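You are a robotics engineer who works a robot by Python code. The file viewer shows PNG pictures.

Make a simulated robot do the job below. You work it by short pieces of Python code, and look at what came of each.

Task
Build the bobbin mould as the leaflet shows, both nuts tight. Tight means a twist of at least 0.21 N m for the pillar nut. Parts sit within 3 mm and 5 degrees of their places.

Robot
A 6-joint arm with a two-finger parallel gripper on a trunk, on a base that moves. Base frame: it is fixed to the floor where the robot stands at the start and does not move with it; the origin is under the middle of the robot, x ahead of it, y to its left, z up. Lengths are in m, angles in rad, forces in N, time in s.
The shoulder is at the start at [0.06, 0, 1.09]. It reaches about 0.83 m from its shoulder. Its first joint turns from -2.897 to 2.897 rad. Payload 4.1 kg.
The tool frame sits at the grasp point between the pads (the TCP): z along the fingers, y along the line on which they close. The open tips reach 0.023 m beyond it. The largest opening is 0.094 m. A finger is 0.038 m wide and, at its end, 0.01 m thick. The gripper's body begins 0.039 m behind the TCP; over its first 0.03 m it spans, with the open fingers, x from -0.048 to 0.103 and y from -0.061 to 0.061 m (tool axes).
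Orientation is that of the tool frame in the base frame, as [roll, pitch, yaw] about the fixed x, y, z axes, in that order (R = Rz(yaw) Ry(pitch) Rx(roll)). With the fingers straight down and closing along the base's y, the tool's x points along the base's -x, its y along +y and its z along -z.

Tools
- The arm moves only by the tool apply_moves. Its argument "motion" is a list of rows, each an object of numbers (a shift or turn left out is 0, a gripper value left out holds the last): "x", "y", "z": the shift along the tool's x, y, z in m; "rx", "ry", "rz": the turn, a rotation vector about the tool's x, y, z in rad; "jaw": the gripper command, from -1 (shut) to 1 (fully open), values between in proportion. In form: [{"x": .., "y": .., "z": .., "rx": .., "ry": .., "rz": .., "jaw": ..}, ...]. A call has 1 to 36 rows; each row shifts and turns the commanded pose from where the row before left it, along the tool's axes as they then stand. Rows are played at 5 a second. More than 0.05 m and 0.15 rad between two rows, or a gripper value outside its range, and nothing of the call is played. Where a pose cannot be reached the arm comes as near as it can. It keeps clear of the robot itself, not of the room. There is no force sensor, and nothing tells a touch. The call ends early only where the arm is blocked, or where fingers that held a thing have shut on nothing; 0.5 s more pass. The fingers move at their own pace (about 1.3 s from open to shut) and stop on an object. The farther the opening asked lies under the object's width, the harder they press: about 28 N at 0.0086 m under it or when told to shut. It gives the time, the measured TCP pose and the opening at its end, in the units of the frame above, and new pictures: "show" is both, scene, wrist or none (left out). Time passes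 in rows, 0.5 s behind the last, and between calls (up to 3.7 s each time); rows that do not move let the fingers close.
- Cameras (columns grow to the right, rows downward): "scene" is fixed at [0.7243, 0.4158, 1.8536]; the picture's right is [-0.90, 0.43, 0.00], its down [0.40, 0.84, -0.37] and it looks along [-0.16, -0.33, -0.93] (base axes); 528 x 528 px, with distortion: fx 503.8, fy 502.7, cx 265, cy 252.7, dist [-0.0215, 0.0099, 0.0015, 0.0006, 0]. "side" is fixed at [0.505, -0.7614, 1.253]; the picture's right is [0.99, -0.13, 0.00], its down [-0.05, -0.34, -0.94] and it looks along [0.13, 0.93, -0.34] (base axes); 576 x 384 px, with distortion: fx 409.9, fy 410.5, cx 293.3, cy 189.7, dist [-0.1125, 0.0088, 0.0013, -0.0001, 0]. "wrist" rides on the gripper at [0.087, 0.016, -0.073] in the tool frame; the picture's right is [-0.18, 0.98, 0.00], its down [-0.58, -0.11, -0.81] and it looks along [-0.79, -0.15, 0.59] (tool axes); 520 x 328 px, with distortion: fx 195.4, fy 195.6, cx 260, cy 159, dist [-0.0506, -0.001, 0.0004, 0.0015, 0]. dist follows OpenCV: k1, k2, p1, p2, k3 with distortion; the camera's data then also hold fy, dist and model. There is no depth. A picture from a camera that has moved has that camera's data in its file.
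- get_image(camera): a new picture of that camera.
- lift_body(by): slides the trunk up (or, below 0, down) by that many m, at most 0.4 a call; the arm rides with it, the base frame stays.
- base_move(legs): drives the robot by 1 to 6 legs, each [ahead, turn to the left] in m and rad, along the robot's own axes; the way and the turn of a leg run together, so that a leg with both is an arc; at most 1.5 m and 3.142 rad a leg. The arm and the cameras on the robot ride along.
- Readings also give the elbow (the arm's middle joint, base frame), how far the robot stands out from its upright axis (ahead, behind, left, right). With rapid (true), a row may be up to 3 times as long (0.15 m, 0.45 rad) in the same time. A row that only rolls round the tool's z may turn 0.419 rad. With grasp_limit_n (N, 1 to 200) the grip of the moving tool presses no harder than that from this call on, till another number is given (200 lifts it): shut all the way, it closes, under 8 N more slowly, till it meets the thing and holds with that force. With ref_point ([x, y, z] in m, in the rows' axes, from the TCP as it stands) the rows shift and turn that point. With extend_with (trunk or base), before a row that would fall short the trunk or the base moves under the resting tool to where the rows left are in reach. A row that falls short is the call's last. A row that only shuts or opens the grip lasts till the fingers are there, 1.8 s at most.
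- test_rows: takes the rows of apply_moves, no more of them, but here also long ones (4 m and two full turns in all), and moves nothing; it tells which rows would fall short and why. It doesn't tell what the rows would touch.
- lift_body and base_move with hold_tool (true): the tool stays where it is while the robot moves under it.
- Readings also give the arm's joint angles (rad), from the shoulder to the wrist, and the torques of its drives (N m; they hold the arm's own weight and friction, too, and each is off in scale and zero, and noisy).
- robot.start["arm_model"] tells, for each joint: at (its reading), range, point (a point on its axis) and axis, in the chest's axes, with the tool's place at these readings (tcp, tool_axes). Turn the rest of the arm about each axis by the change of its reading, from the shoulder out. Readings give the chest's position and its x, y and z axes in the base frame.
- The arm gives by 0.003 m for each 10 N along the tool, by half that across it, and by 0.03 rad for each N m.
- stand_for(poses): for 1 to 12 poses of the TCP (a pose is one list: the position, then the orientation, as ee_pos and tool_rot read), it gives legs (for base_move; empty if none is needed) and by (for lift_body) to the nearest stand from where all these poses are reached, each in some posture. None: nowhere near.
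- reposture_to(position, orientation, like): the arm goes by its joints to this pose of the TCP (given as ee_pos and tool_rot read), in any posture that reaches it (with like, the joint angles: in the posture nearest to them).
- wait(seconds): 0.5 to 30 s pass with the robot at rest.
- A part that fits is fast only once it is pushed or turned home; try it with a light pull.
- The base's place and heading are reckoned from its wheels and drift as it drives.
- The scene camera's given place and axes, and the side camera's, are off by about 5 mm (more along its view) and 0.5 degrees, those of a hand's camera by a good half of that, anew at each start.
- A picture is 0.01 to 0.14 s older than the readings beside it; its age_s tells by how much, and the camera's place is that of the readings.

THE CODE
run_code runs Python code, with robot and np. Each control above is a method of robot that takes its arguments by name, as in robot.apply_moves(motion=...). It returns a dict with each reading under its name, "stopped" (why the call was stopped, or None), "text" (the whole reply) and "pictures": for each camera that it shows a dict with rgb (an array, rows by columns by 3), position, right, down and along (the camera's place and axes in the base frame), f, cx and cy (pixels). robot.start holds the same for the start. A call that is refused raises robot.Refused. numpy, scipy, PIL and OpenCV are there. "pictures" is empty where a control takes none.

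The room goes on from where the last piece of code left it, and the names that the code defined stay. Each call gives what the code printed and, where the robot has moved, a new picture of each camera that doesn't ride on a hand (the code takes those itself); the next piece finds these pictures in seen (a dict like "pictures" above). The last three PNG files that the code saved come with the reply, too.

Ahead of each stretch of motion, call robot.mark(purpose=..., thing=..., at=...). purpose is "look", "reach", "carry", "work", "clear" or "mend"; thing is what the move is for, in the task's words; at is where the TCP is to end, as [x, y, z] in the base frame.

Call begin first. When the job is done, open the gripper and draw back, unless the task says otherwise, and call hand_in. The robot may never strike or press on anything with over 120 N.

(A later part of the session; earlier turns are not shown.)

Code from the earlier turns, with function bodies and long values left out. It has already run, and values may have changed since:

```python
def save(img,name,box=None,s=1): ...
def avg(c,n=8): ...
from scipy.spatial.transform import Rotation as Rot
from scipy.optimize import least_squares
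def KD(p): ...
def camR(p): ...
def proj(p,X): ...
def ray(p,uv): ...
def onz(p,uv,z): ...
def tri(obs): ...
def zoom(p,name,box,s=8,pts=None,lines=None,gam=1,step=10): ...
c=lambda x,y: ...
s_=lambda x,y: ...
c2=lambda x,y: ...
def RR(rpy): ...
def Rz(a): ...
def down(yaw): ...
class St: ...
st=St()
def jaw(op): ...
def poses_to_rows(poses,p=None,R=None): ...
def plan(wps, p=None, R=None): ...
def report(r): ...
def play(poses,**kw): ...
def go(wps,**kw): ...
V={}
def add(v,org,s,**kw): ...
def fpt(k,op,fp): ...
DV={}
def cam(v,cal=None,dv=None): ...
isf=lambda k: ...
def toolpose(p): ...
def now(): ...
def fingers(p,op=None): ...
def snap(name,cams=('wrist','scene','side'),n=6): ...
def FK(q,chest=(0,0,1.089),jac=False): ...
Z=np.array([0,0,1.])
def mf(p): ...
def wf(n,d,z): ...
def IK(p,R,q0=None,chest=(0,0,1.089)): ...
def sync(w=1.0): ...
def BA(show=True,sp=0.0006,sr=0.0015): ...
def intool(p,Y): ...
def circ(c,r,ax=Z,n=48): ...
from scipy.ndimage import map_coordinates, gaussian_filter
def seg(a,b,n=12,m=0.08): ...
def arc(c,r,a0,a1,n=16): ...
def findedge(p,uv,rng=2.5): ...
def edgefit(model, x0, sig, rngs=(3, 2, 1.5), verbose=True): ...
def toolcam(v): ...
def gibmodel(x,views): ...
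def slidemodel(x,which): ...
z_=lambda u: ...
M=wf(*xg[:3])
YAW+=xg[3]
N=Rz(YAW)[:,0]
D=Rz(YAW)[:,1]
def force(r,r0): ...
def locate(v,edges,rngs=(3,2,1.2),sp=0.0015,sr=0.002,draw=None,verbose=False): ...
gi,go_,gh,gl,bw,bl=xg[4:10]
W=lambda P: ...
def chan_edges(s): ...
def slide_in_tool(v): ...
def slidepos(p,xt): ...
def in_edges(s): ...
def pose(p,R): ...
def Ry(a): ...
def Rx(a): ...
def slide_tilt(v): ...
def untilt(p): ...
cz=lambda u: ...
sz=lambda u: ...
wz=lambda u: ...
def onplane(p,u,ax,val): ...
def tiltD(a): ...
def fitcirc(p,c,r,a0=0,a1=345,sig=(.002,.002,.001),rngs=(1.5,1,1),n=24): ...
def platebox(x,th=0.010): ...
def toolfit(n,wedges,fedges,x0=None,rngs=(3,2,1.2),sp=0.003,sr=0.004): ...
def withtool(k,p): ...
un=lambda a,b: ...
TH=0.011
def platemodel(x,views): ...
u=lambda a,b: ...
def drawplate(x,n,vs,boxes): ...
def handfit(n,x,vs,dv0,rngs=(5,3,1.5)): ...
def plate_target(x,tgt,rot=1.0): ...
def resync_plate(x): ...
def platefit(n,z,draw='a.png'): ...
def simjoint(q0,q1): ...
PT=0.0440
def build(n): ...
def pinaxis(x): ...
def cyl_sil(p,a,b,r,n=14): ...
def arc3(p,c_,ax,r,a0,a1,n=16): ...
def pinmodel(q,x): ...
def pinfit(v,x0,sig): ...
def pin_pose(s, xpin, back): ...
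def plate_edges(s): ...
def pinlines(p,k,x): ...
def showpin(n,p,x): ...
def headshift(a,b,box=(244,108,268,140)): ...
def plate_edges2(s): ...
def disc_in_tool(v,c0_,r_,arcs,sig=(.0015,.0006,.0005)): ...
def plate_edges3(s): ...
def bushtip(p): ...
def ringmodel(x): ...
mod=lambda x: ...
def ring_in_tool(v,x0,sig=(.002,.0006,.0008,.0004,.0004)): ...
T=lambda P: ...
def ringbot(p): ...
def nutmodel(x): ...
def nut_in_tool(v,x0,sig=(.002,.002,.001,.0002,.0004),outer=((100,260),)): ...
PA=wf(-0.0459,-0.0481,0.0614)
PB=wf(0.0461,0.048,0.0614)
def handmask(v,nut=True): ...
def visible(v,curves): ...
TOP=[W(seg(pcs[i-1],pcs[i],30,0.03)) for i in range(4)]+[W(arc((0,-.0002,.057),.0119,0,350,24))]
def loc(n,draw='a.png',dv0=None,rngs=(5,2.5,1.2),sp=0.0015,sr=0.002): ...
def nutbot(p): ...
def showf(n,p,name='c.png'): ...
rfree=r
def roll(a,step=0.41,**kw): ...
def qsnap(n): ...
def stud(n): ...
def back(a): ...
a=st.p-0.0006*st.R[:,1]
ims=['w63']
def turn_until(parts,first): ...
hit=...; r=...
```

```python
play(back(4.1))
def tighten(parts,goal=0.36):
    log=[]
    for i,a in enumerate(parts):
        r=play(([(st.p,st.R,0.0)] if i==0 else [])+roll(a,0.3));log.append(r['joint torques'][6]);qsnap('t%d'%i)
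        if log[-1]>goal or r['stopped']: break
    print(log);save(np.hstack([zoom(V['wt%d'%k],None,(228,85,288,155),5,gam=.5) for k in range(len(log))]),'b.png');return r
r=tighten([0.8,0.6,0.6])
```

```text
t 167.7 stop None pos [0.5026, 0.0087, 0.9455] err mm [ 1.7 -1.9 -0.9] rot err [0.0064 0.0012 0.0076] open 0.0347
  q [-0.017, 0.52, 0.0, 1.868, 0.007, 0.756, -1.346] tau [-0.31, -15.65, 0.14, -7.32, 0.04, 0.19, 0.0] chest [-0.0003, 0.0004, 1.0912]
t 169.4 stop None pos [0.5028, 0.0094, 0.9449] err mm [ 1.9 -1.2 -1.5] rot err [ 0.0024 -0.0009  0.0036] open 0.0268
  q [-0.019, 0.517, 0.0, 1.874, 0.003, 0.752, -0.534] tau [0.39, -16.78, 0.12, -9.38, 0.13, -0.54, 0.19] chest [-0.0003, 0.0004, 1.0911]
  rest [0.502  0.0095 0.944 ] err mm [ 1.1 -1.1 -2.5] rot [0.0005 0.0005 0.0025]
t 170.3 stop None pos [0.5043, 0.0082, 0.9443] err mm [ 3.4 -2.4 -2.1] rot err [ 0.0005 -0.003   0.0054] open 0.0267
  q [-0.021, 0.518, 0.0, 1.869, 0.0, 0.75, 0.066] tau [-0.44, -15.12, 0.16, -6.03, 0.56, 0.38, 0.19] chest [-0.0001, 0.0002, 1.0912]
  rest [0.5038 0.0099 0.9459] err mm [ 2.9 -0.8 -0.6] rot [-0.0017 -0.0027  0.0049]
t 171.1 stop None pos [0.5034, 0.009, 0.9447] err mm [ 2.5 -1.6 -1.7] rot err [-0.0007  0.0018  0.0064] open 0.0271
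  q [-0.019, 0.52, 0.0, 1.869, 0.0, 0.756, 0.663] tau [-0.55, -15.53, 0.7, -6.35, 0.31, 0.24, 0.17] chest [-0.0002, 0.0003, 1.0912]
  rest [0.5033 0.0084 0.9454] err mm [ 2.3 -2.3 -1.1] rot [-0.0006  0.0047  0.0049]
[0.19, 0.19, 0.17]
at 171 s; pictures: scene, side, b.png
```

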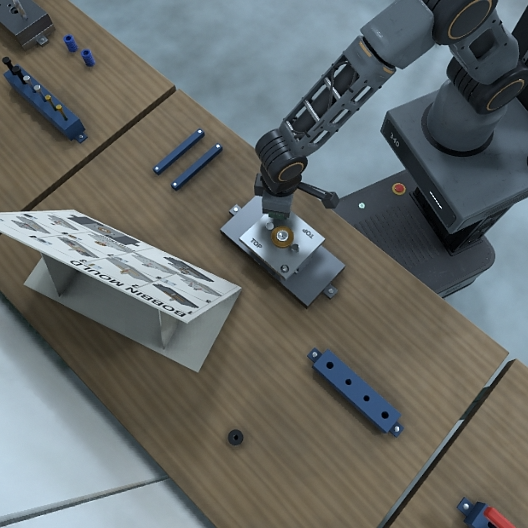

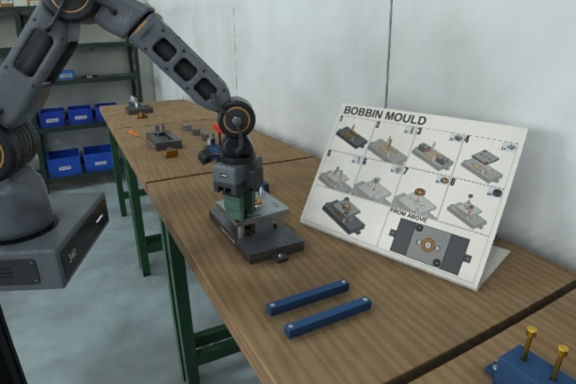

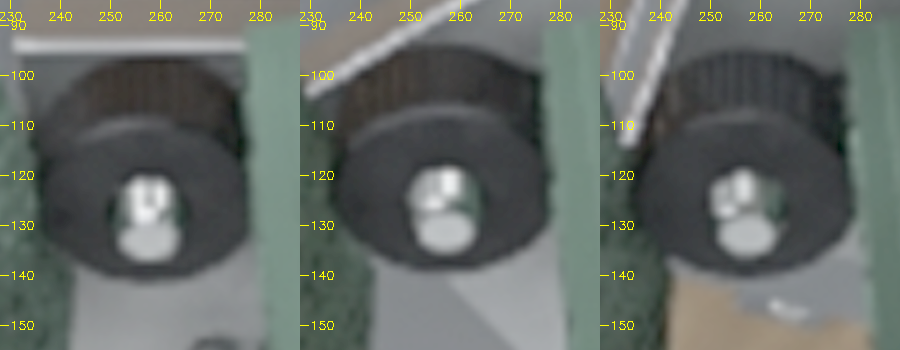

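```python
for i in range(4):
    r=robot.wait(seconds=0.5);print(r['t'],r['joint torques'],r['joint angles'][6],r['tool_rot'],r['opening'])
st.last=r
save(np.hstack([zoom(V[k],None,(232,90,284,148),7,gam=.45) for k in ('w66','wt0','wt1','wt2')]),'b.png')
```

```text
171.6 [-0.76, -15.26, 0.47, -6.3, 0.22, 0.07, 0.08] 0.667 [-3.139, -0.002, 2.495] 0.0268
172.1 [-0.42, -15.17, 0.26, -6.36, 0.44, -0.02, -0.04] 0.667 [-3.139, -0.002, 2.495] 0.0268
172.6 [-0.85, -15.2, 0.51, -6.76, 0.15, 0.4, 0.15] 0.667 [-3.139, -0.001, 2.495] 0.0268
173.2 [-0.65, -14.75, 0.49, -6.55, 0.36, 0.12, -0.02] 0.667 [-3.139, -0.001, 2.495] 0.0268
at 173 s; pictures: scene, side, b.png
```

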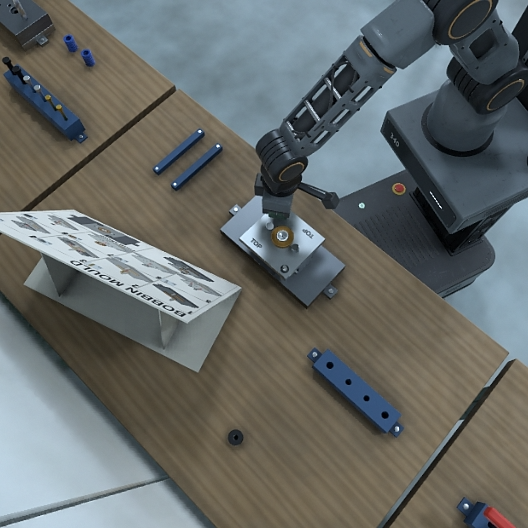

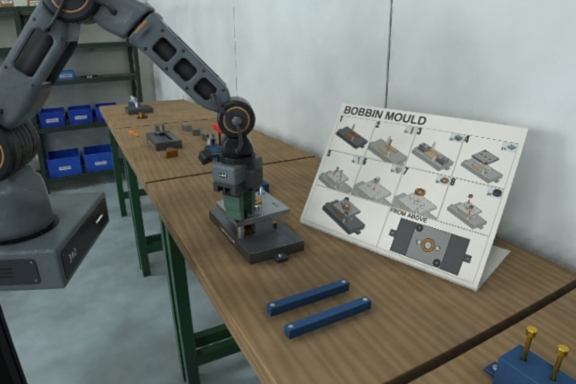

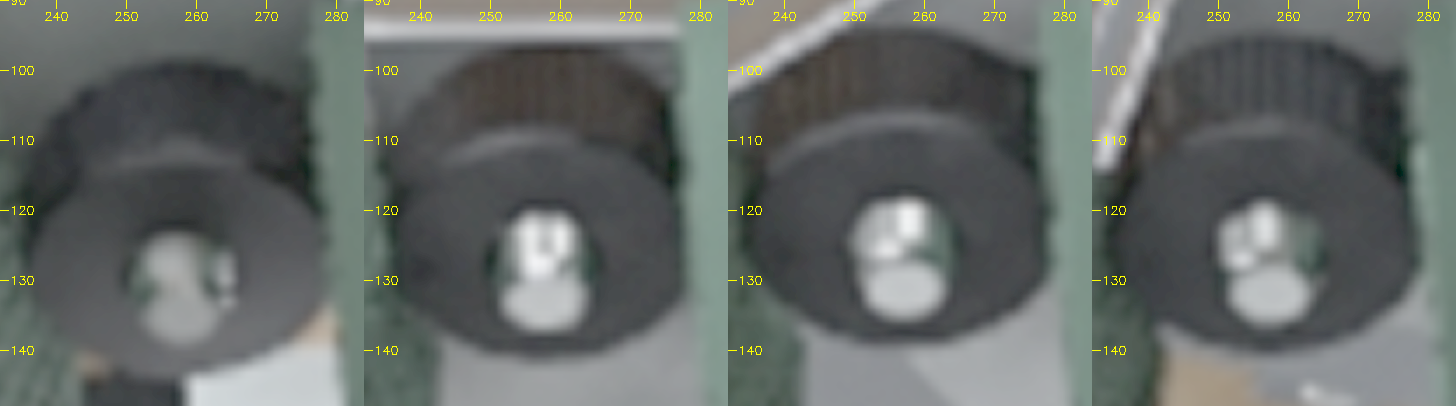

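```python
c0=cam('c0');s0=cam('s0')
zoom(c0,'a.png',(320,80,528,310),5,gam=.6);zoom(cam('s2'),'b.png',(0,150,230,384),5,gam=.6)
NB=onz(cam('c47'),np.array([63,880])/6+[225,290],M[2]-0.011);print(mf(NB))
print(robot.stand_for(poses=[pose(NB+0.014*Z,down(0.5)),pose(NB+0.1*Z,down(0.5)),pose(PB+0.01*Z,down(0.5))])['text'])
```

```text
[ 0.3358  0.1926 -0.011 ]
legs: [[0.0, 0.588], [0.2704, 0.0], [0.0, -0.588]]
by: -0.2
at 173 s; pictures: scene, side, a.png, b.png
```

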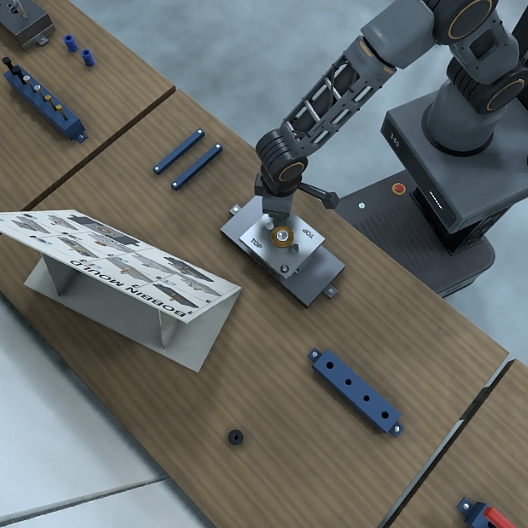

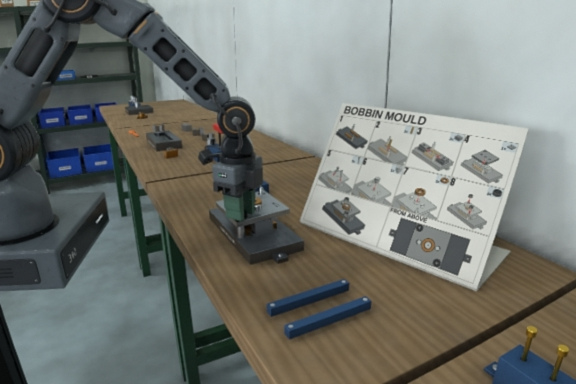

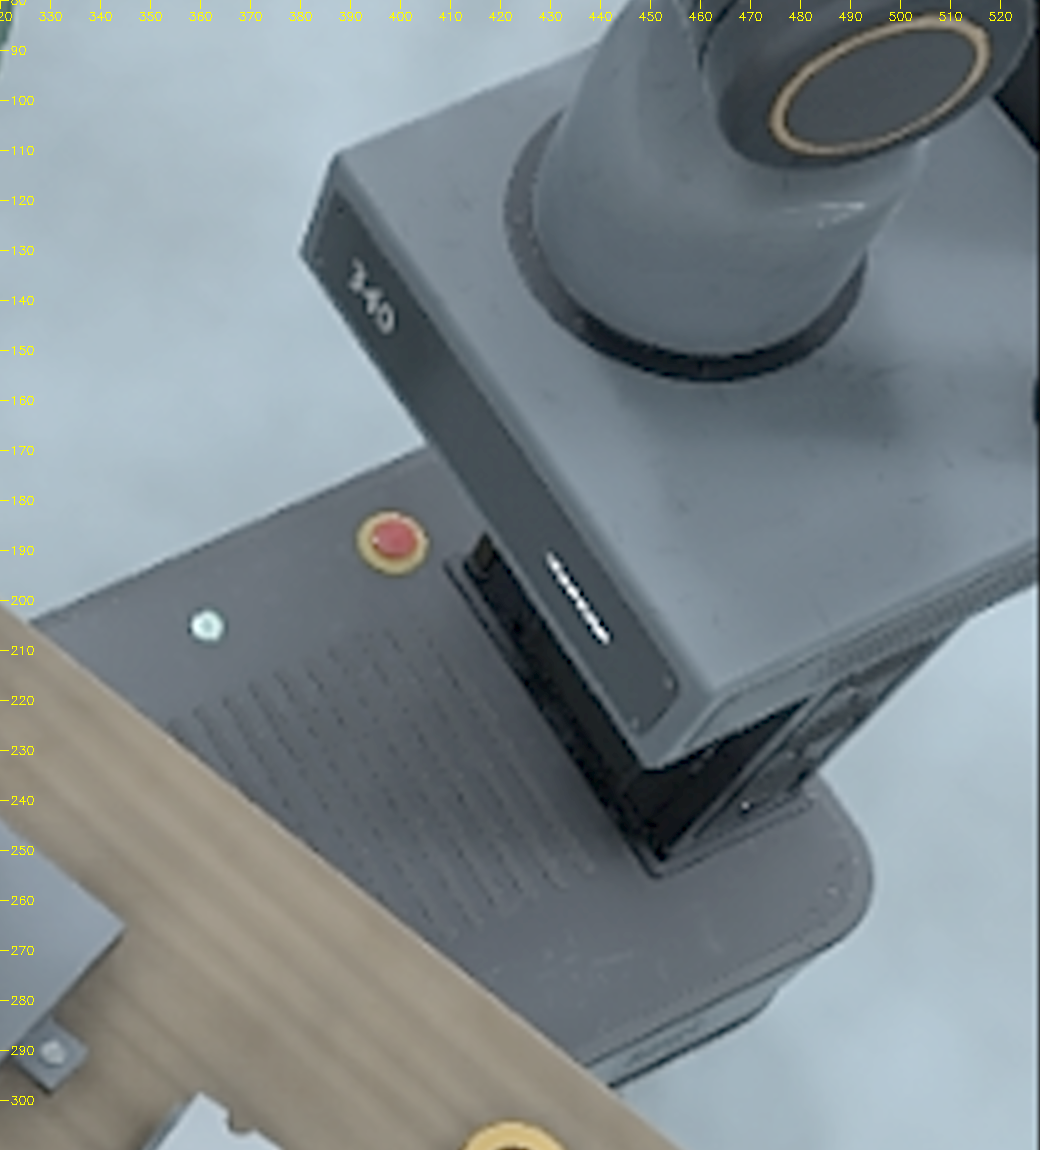

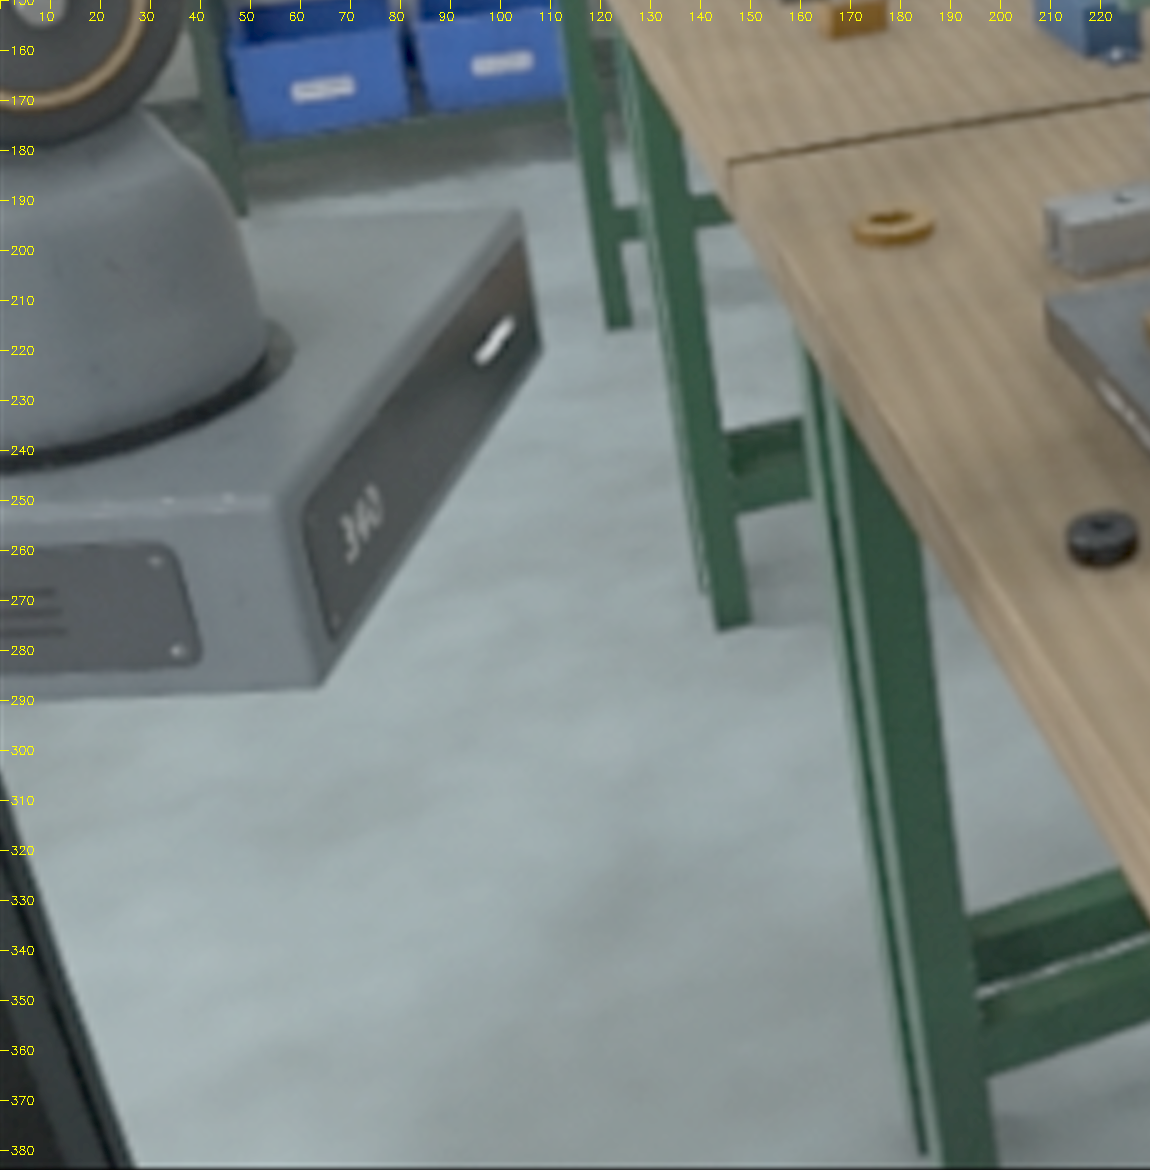

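```python
s2=cam('s2');ca=lambda u:np.array(u)/5+[320,80];sb=lambda u:np.array(u)/5+[0,150]
for nm,a,b in [('top R',(336,154),(278,497)),('bot R',(301,254),(320,686)),('top L',(706,695),(520,210)),('bot L',(648,768),(543,350))]:
    Y,e=tri([(c0,ca(a)),(s2,sb(b))]);print(nm,Y,e)
print('leg foot',mf(onz(s2,sb((720,631)),0)),mf(onz(s2,sb((750,625)),0)))
sm=dict(s2);sm['position']=mf(s2['position']);sm['right'],sm['down'],sm['along']=(Rz(YAW).T@camR(s2)).T
n_leg=mf(onz(s2,sb((720,631)),0))[0]
print('near leg',onplane(sm,sb((948,1160)),0,n_leg),onplane(sm,sb((850,480)),0,n_leg))
print('deck',[onz(c0,ca(u),z) for z in (0.2,0.25) for u in [(30,622),(582,1062),(872,890)]])
```

```text
top R [ 0.1773 -0.1009  0.9241] [array([-0.3,  0.2]), array([-0.4, -0.2])]
bot R [ 0.1765 -0.1013  0.8474] [array([-0.1,  0.1]), array([-0.1, -0. ])]
top L [0.1777 0.1947 0.9217] [array([ 0.1, -0. ]), array([0.1, 0. ])]
bot L [0.1771 0.1955 0.8481] [array([ 0.1, -0.1]), array([0.1, 0.1])]
leg foot [-0.1081  1.4063 -0.8734] [-0.0742  1.4033 -0.8734]
near leg [-0.1081  0.4192 -0.7895] [-0.1081  0.4286 -0.2262]
deck [array([ 0.1678, -0.2439,  0.2   ]), array([-0.0113,  0.2181,  0.2   ]), array([-0.2642,  0.2009,  0.2   ]), array([ 0.1846, -0.2239,  0.25  ]), array([0.0109, 0.2241, 0.25  ]), array([-0.2343,  0.2074,  0.25  ])]
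at 173 s; pictures: none, as the robot has not moved
```

```python
robot.mark(purpose='clear',thing='first pillar nut',at=list(wf(-0.046,-0.048,0.125)))
r=play([(st.p,st.R,0.038)]+plan([(st.p+0.02*Z,None,None,0.02),(st.p+0.055*Z,None,0.044,0.035)]))
robot.mark(purpose='reach',thing='second pillar nut',at=list(NB+0.014*Z))
r=robot.base_move(legs=[[0.05,0.39],[0.115,-0.025]]);print(r['text']);st.last=r;sync();snap('70')
print(mf(st.p),mf(np.array(r['chest position'])))
p=cam('w70');zoom(p,'a.png',(0,0,520,200),2.5,gam=.7,step=20,pts=proj(p,[NB,PB]))
print(mf(onz(cam('c70'),np.array([63,880])/6+[225,290],M[2]-0.011)),fitcirc(cam('c70'),mf(NB),.0042,n=14))
```

```text
t 174.7 stop None pos [0.5004, 0.0089, 0.9992] err mm [-0.5 -1.7 -2.2] rot err [-0.0025  0.0044  0.0034] open 0.0441
  q [-0.021, 0.412, 0.0, 1.845, -0.002, 0.888, 0.668] tau [-0.44, -13.85, 0.27, -8.4, 0.09, 0.05, 0.02] chest [-0.0004, 0.0004, 1.0912]
t: 177.1
ee_pos: [0.6176, 0.2407, 0.9998]
tool_rot: [-3.139, 0.0, 2.862]
opening: 0.0441
joint angles: [-0.021, 0.414, 0.0, 1.843, -0.002, 0.888, 0.668]
joint torques: [-0.25, -14.5, 0.2, -8.05, 0.1, -0.04, -0.02]
elbow: [0.3564, 0.1326, 1.3594]
trunk travel left (down, up): [-0.52, 0.07]
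robot x, y, heading: [0.1567, 0.0485, 0.366]
stands out: [0.552, 0.255, 0.277, 0.268]
chest position: [0.1529, 0.0512, 1.0895]
chest axes: [[0.9332, 0.3593, 0.0009], [-0.3593, 0.9332, -0.0001], [-0.0009, -0.0002, 1.0]]
  rest [0.6174 0.2413 1.001 ] err mm [-0.1  0.3  0.6] rot [-0.0001 -0.     -0.    ]
[0.1463 0.1259 0.1269] [-0.3555  0.1148  0.2161]
[ 0.3358  0.1926 -0.011 ] [336.07 193.29   3.73]
at 177 s; pictures: scene, side, a.png
```

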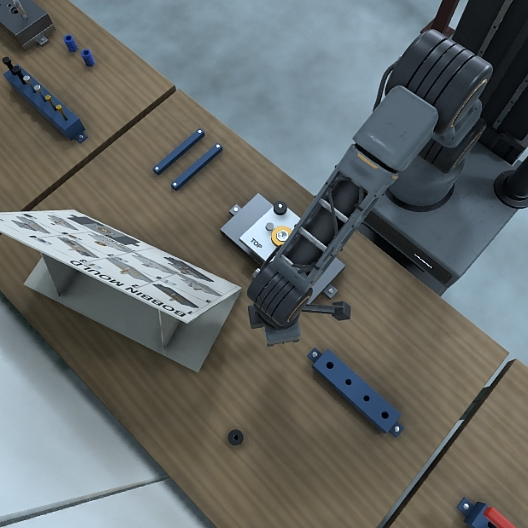

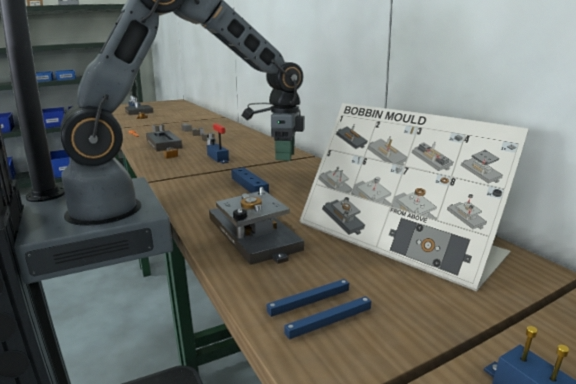

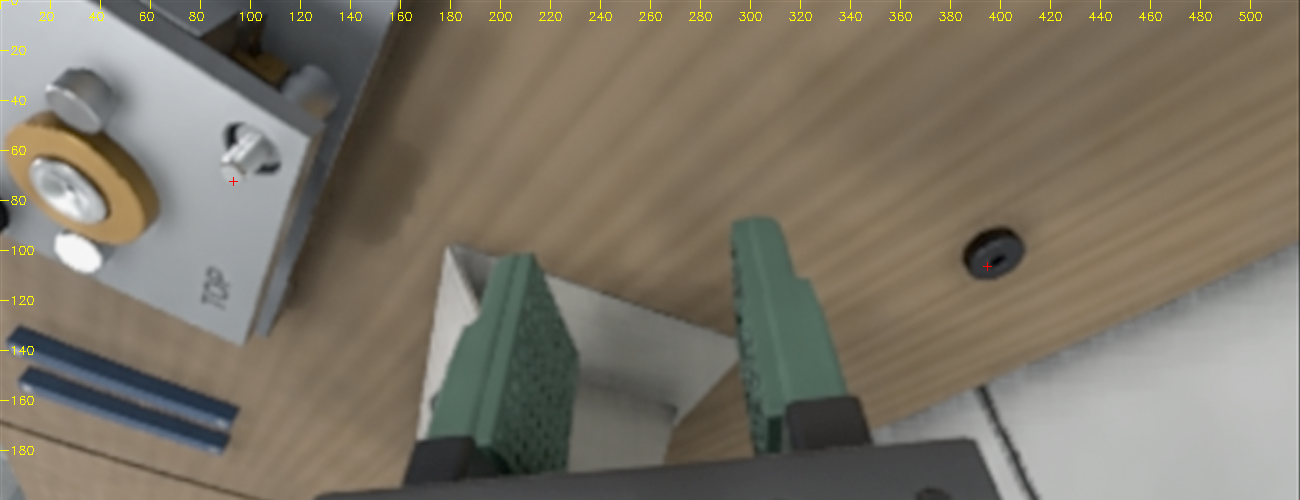

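```python
NB=wf(0.336,0.1932,-0.011)
def f(x):
    q=cam('w70',dv={'w70':x});return np.r_[((proj(q,[NB,PB,wf(.0598,-.064,PT)])-[[398.6,103.8],[93.2,68.3],[97.5,138]])/0.7).ravel(),x/[.01,.01,.001,.002,.002,.01]]
dvb=least_squares(f,np.zeros(6),x_scale=0.001).x;print(dvb,f(dvb)[:6])
st.p=st.p+dvb[:3];st.R=Rz(dvb[5])@st.R
HEAD=0.366+dvb[5]
def force(r,r0):
    J=FK(r['joint angles'],jac=True)[2];dt=np.array(r['joint torques'])-np.array(r0['joint torques'])
    w=np.array([1,.5,0,1,3,3,0]);F=Rz(HEAD)@np.linalg.lstsq(J[:3].T*w[:,None],dt*w,rcond=None)[0]
    print('  push (n,d,z) N',np.round(Rz(YAW).T@F,1),'dtau',dt);return F
RN=down(YAW+0.75)
poses=plan([(wf(0.24,0.18,0.10),down(YAW+0.05),None,0.04),(NB+0.055*Z-0.008*N,RN,None,0.035),(NB+0.035*Z,None,None,0.012)])
t=robot.test_rows(motion=poses_to_rows(poses+[(NB+0.013*Z+0.004*N,RN,None)]))['text'];print(t);assert 'every row' in t
r=play(poses);snap('71');DV['w71']=dvb*[1,1,0,0,0,1];p=cam('w71');print(intool(p,NB))
q=toolcam('w71');g_=q['rgb'].astype(float).mean(2)[85:130,235:285];iy,ix=np.unravel_index(gaussian_filter(g_,2.5).argmin(),g_.shape)
x0=onplane(q,(ix+235,iy+85),2,intool(p,NB)[2])
xN=nut_in_tool('w71',[*x0,0.0138,0.0042,0.0117],(.002,.002,.001,.0001,.0002))
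```

```text
[ 0.0022 -0.0037 -0.0008  0.0021  0.     -0.0023] [ 0.1004  0.4898 -0.9583  1.0881  1.4295 -2.6834]
every row is in reach
t 179.9 stop None pos [0.7686, 0.3743, 0.8964] err mm [-2.1  2.7 -1. ] rot err [0.002  0.0019 0.0051] open 0.0441
  q [-0.124, 1.241, 0.0, 0.689, 0.005, 1.215, -0.628] tau [-0.15, -23.39, 0.13, -8.81, 0.07, 0.01, -0.04] chest [0.1536, 0.0515, 1.0897]
  rest [0.7675 0.3749 0.8971] err mm [-3.2  3.2 -0.3] rot [0.0027 0.0013 0.003 ]
[-0.0008 -0.0008  0.0347]
fit [-0.0007 -0.0001  0.0351  0.0137  0.0046  0.0121] 
 sd [0.0006 0.0001 0.0008 0.0001 0.0001 0.0003] rms px 0.26358595859550377
at 180 s; pictures: scene, side, b.png
```

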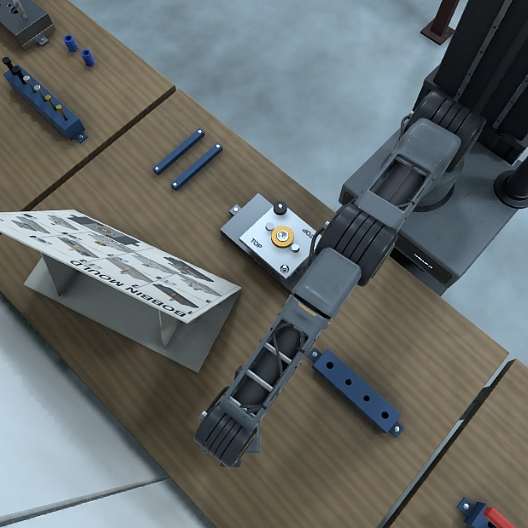

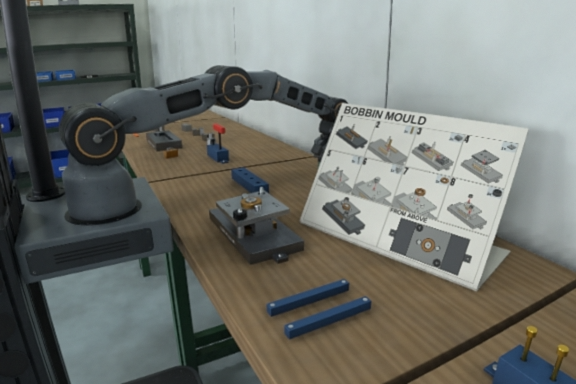

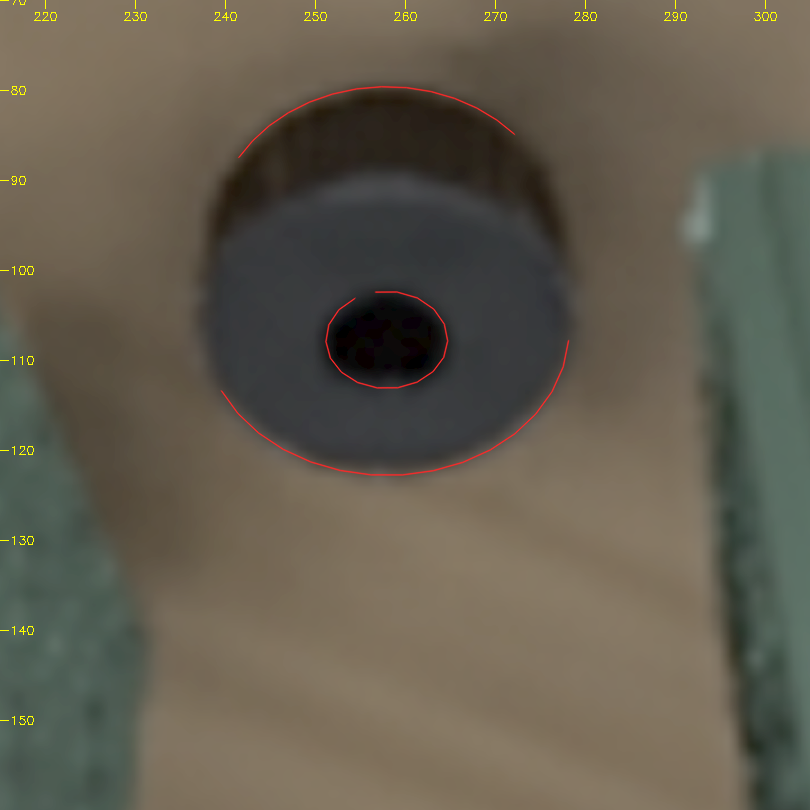

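```python
st.p=NB-st.R@xN[:3];g=NB+0.014*Z
r=play(plan([(g+0.011*Z,None,None,0.011),(g,None,None,0.006)])+[(g,st.R,None),(g,st.R,0.0)]);snap('72')
assert 0.024<r['opening']<0.030
xN=nut_in_tool('w72',[0,0,0.014,0.0138,0.0045,0.012],(.002,.0006,.0008,.0001,.0002),((140,235),))
robot.mark(purpose='carry',thing='second pillar nut',at=list(PB+0.014*Z))
RA=down(YAW+2.665);a=PB+0.005*Z-RA@(xN[:3]+[0,0,0.012])
r=go([(g+0.022*Z-0.002*N,None,None,0.023),(wf(0.23,0.195,0.09),down(YAW+1.32),None,0.04),(wf(0.10,0.15,0.112),down(YAW+2.04),None,0.04),(a+0.012*Z,RA,None,0.03),(a,None,None,0.006)]);snap('73')
p=loc('73',dv0=[0.001,-0.003,-0.0003,0,0,-0.002],rngs=(6,4,2.5,1.2));print('nut bottom - stud top',Rz(YAW).T@(nutbot(p)-PB)*1e3)
zoom(p,'b.png',(225,70,290,150),10,gam=.7,lines=[proj(p,W(arc((.0461,.048,PT),.0088,0,360,30)))]);showf('73',p)
```

```text
t 181.8 stop None pos [0.7695, 0.3764, 0.8759] err mm [-1.2  4.8 -0.5] rot err [0.002  0.0019 0.0031] open 0.0272
  q [-0.127, 1.285, 0.0, 0.665, 0.003, 1.192, -0.625] tau [-0.26, -22.73, 0.12, -9.55, 0.05, 0.15, 0.0] chest [0.1539, 0.0516, 1.0897]
  rest [0.769  0.3764 0.8751] err mm [-1.7  4.8 -1.4] rot [0.0021 0.0019 0.0022]
fit [ 0.0007 -0.0002  0.0135  0.0138  0.0046  0.0122] 
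 sd [0.0006 0.0001 0.0006 0.0001 0.0001 0.0003] rms px 0.3008412909927951
t 185.6 stop None pos [0.5519, 0.1342, 0.9644] err mm [ 0.8  2.  -1. ] rot err [-0.0022  0.0033  0.0031] open 0.0272
  q [0.185, 0.246, 0.0, 2.232, -0.005, 0.665, -2.847] tau [-0.02, -10.7, 0.23, -6.97, 0.1, -0.03, -0.04] chest [0.1538, 0.0517, 1.0897]
  rest [0.5515 0.1353 0.9647] err mm [ 0.4  3.1 -0.7] rot [-0.0025  0.0027  0.0029]
  located w73 dv [ 1.4  0.1 -2.2 -9.6 29.   0.3] tcp [48.2  50.47 89.05] axis [-0.0339 -0.     -0.9994]
nut bottom - stud top [1.9815 2.3556 2.1017]
at 186 s; pictures: scene, side, a.png, b.png, c.png
```

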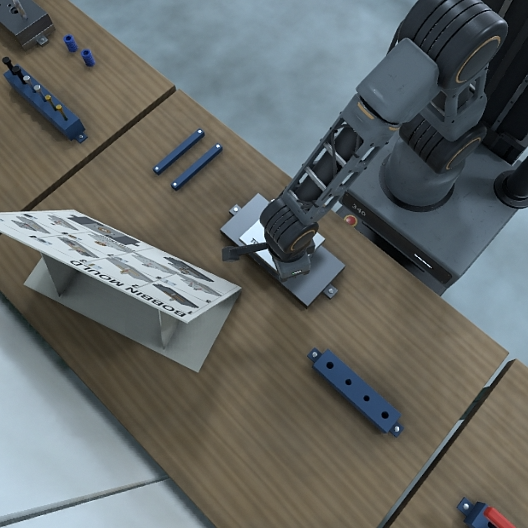

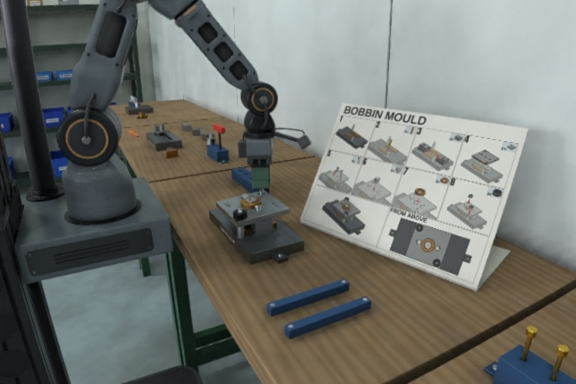

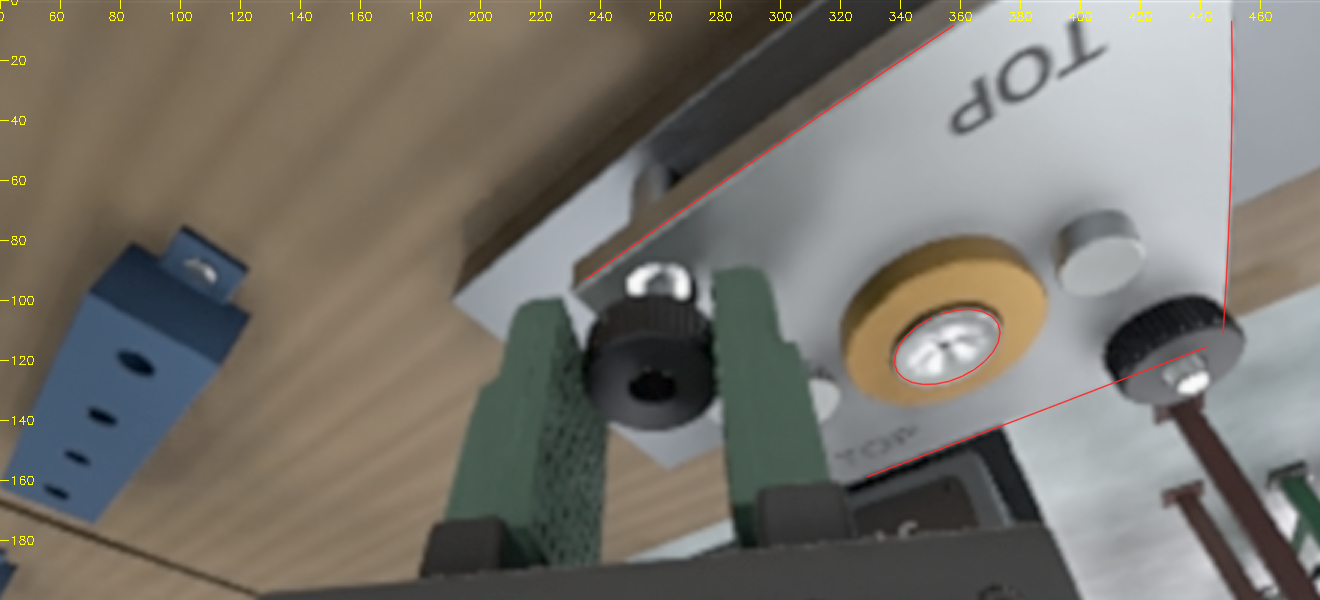

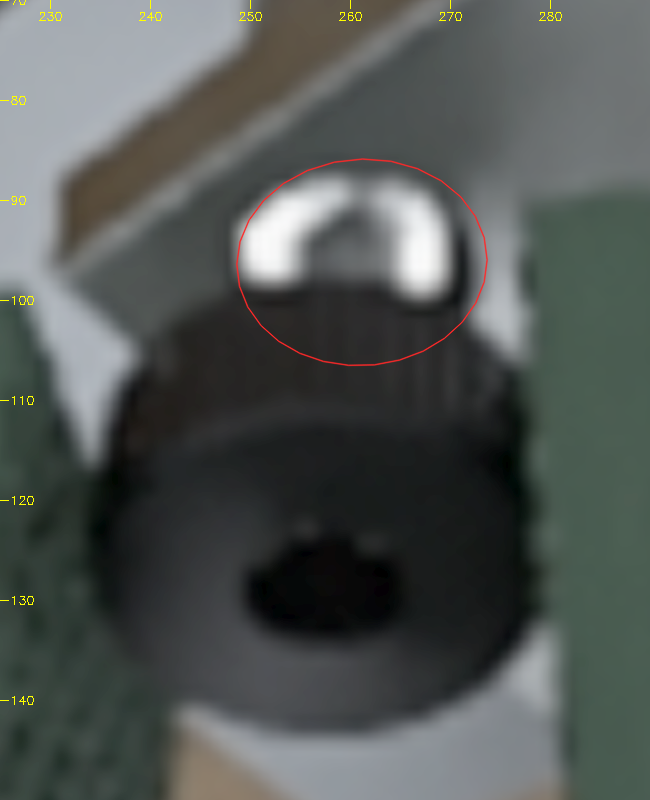

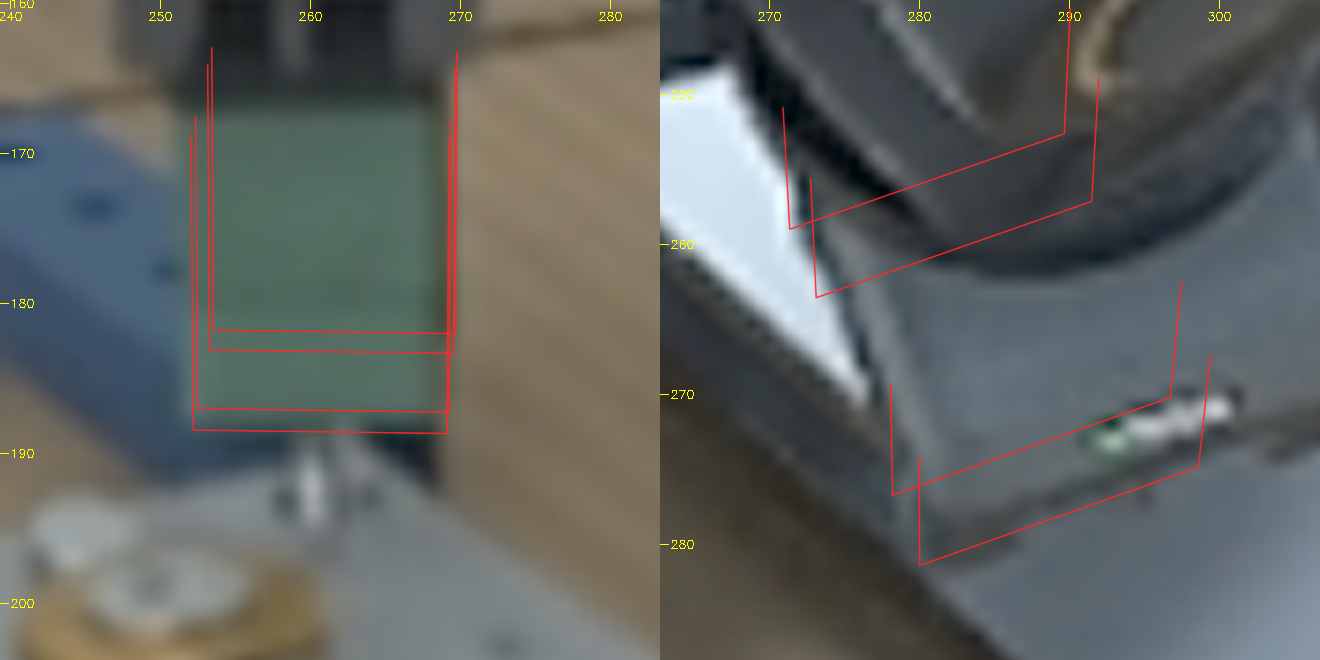

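```python
for n in ('47','72'):
    vs=[('c'+n,'frb'),('s'+n,'frl')]
    x=edgefit(lambda x:platemodel(x,vs),[0,0,0.044,0,0,0,TH],[.003,.003,.003,.03,.03,.03,.0002],(2,1.5,1))
xT=x
save(np.hstack([zoom(V[k],None,(210,180,295,245),8,gam=.7) for k in ('s47','s72')]),'a.png')
```

```text
fit [ 0.0001  0.0001  0.0442  0.0032  0.0073 -0.0033  0.011 ] 
 sd [0.0001 0.0001 0.0001 0.0024 0.0018 0.0026 0.0002] rms px 0.12529204173087855
fit [-0.0003 -0.0001  0.045   0.0008  0.0099 -0.0545  0.011 ] 
 sd [0.0001 0.0001 0.0001 0.0026 0.0018 0.0028 0.0002] rms px 0.1430958064314004
at 186 s; pictures: a.png
```

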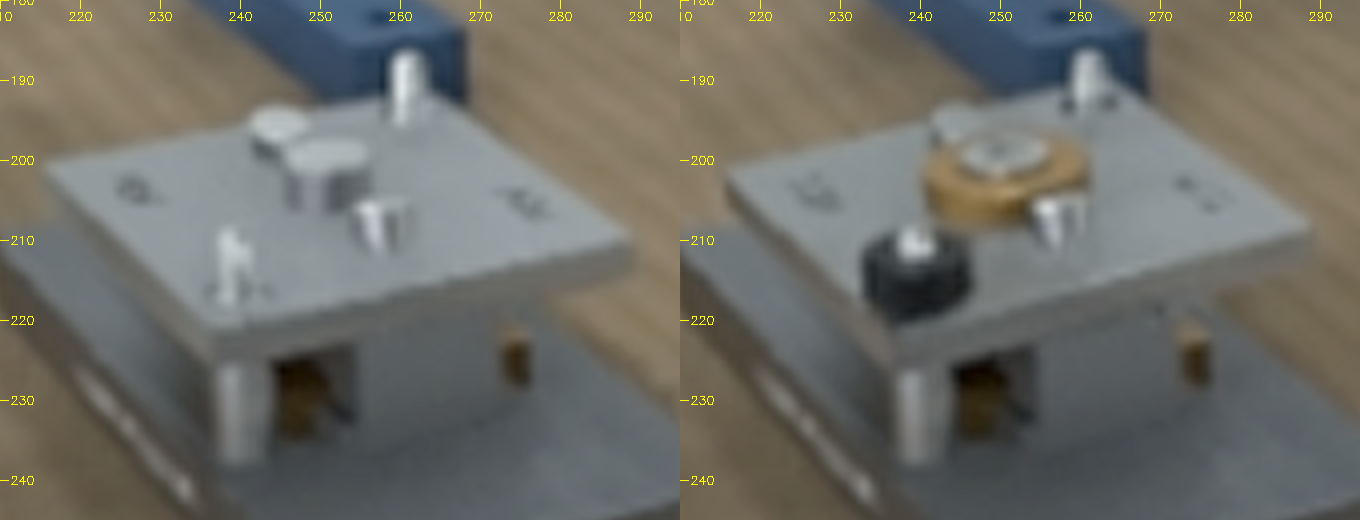

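```python
for n in ('53','59','62','66','70'):
    vs=[('c'+n,'fl' if n!='70' else 'r'),('s'+n,'fr')]
    x=edgefit(lambda x:platemodel(x,vs),[0,0,0.0443,0.002,0.007,-0.01,TH],[.0005,.0005,.002,.003,.005,.03,.0002],(2,1.5,1),False);print(n,x)
s72,c72=cam('s72'),cam('c72')
def nutfix(c_,s_,P_,z0=0.056):
    m=lambda x:[(c_,W(arc((P_[0],P_[1],x[0]),.0138,150,310,14))),(s_,W(arc((P_[0],P_[1],x[0]),.0138,110,150,6))),(s_,W(arc((P_[0],P_[1],x[0]),.0138,-10,30,6))),(s_,W(arc((P_[0],P_[1],x[0]-.012),.0138,195,305,14)))]
    return edgefit(m,[z0],[.002],(1.5,1,1))
nutfix(c72,s72,mf(PA));zoom(V['w73'],'a.png',(380,60,480,150),10,gam=.6)
```

```text
53 [ 0.0001 -0.0005  0.0441  0.0026  0.0036 -0.0036  0.011 ]
59 [ 0.0002 -0.0005  0.0441  0.0023  0.0022 -0.0002  0.011 ]
62 [ 0.0002 -0.0006  0.044   0.0024  0.0015 -0.0019  0.011 ]
66 [-0.     -0.0003  0.0458 -0.0001  0.0059  0.0023  0.011 ]
70 [ 0.0001 -0.0001  0.0446  0.0026  0.0048 -0.0539  0.011 ]
fit [0.0561] 
 sd [0.0002] rms px 0.24763950476383711
at 186 s; pictures: a.png
```

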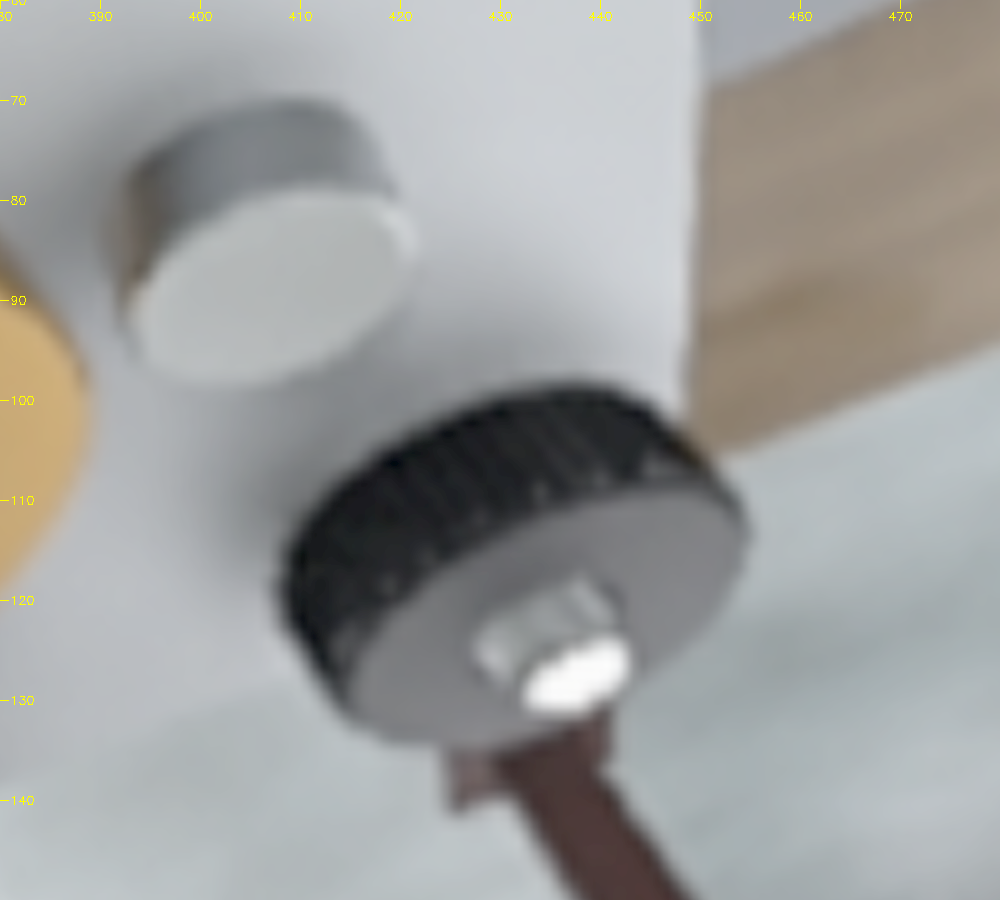

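```python
for n in ('66',):
  for t0 in (-0.02,-0.04,-0.055):
    vs=[('c'+n,'fl'),('s'+n,'fr')]
    x=edgefit(lambda x:platemodel(x,vs),[0,0,0.0446,0.002,0.005,t0,TH],[.0005,.0005,.0005,.003,.003,.03,.0002],(1.2,1,1),False);print(n,x)
ims=[]
for n in ('61','640','641','65','66','t0','t1','t2'):
    p=loc(n,draw=None,dv0=[-0.0015,0.001,0,0,0,0],sr=0.02,rngs=(6,4,2.5,1.2))
    if n in('65','66','t0','t1','t2','641'): ims.append(zoom(p,None,(40,0,480,190),1.6,lines=[proj(p,e) for e in visible('w'+n,TOP)],gam=.7,step=1000))
save(np.vstack([np.hstack(ims[i:i+2]) for i in(0,2,4)]),'b.png')
save(np.hstack([zoom(V[k],None,(235,185,295,240),7,gam=.7) for k in ('s62','s66','s70')]),'a.png')
```

```text
66 [-0.0001 -0.0007  0.0441  0.0018  0.0017 -0.0322  0.011 ]
66 [-0.0001 -0.0006  0.0441  0.0018  0.0017 -0.0326  0.011 ]
66 [-0.0001 -0.0006  0.0441  0.0018  0.0014 -0.0329  0.011 ]
  located w61 dv [-2.7 -0.2  1.4 -8.  -3.4 -3.2] tcp [-45.6  -48.45  75.35] axis [ 0.0007 -0.0048 -1.    ]
  located w640 dv [-1.6  1.3  1.  -5.2 -2.2 -1.4] tcp [-43.83 -48.59  71.66] axis [ 0.0046 -0.0031 -1.    ]
  located w641 dv [-2.1  0.2  1.2 -3.9 -2.3 -3.2] tcp [-44.77 -48.5   72.24] axis [ 0.0052 -0.0022 -1.    ]
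  located w65 dv [-2.   1.7  1.4 -3.8 -3.1 -2.1] tcp [-44.73 -48.53  72.03] axis [ 0.0049 -0.005  -1.    ]
  located w66 dv [-0.4  2.   0.9 -8.8 19.3  0.8] tcp [-44.21 -48.29  71.99] axis [-0.0235  0.001  -0.9997]
  located wt0 dv [ -0.3   1.5   2.8 -16.7  23.9  -5.8] tcp [-44.07 -47.4   73.32] axis [-0.0286 -0.0063 -0.9996]
  located wt1 dv [  0.6   0.6   0.5 -16.1  42.7   0.3] tcp [-41.71 -48.91  72.88] axis [-0.0437 -0.0023 -0.999 ]
  located wt2 dv [  0.3   1.2   0.8 -20.7  41.6   0.1] tcp [-42.88 -49.46  72.73] axis [-0.0508 -0.0033 -0.9987]
at 186 s; pictures: b.png, a.png
```

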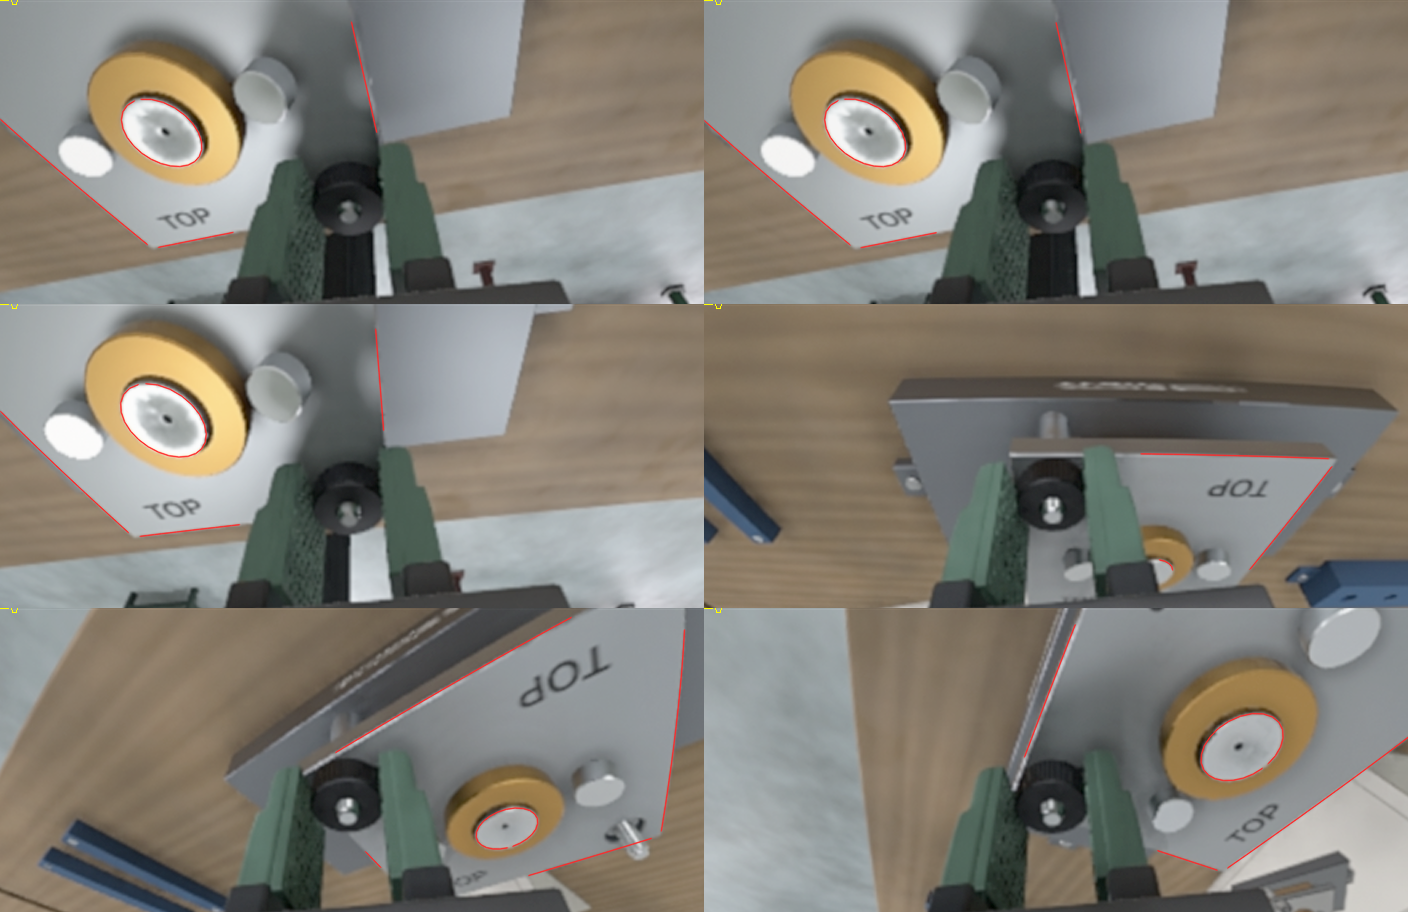

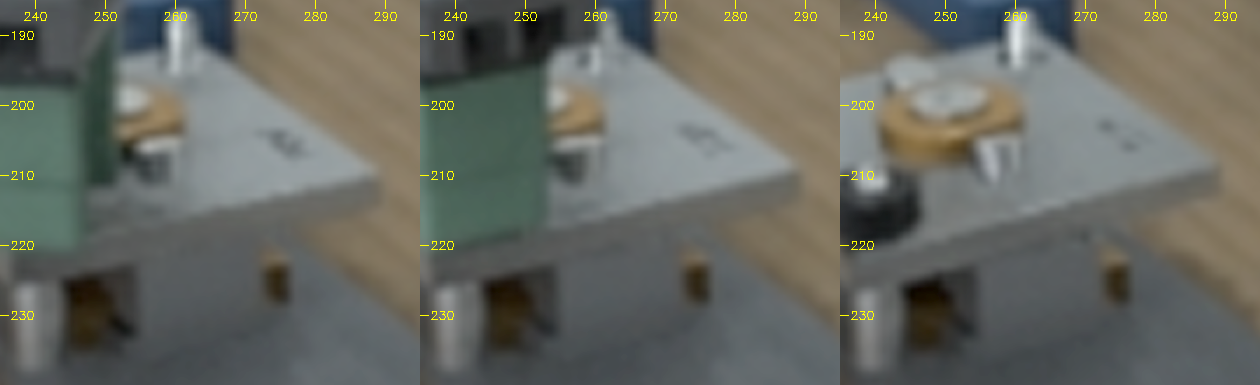

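```python
TOP0=TOP
def settilt(t):
    global TOP
    R=Rot.from_rotvec(-t*D).as_matrix();o=wf(-0.02,0,0.033);TOP=[(e-o)@R.T+o for e in TOP0]
settilt(0.051)
BASE=[W(seg((bw,.05,0),(bw,.123,0),14)),W(seg((bw,bl,0),(-bw,bl,0),30))]
TOP=TOP+BASE
DB=np.array([0.001,-0.002,-0.0003,0,0,-0.002])
p=loc('73',dv0=DB,rngs=(6,4,2.5,1.2));e=nutbot(p)-PB;print('nut bottom - stud top',Rz(YAW).T@e*1e3)
zoom(p,'b.png',(225,70,290,150),10,gam=.7,lines=[proj(p,W(arc((.0461,.048,.043),.0075,0,360,30)))]+[proj(p,k) for k in cyl_sil(p,PB-.018*Z,PB,.004)]);showf('73',p)
```

```text
located w73 dv [ -1.4  -0.9   0.2   1.2 -15.7  -1.9] tcp [45.2  50.58 91.45] axis [ 0.0117 -0.0059 -0.9999]
nut bottom - stud top [0.1379 2.3149 4.5151]
at 186 s; pictures: a.png, b.png, c.png
```

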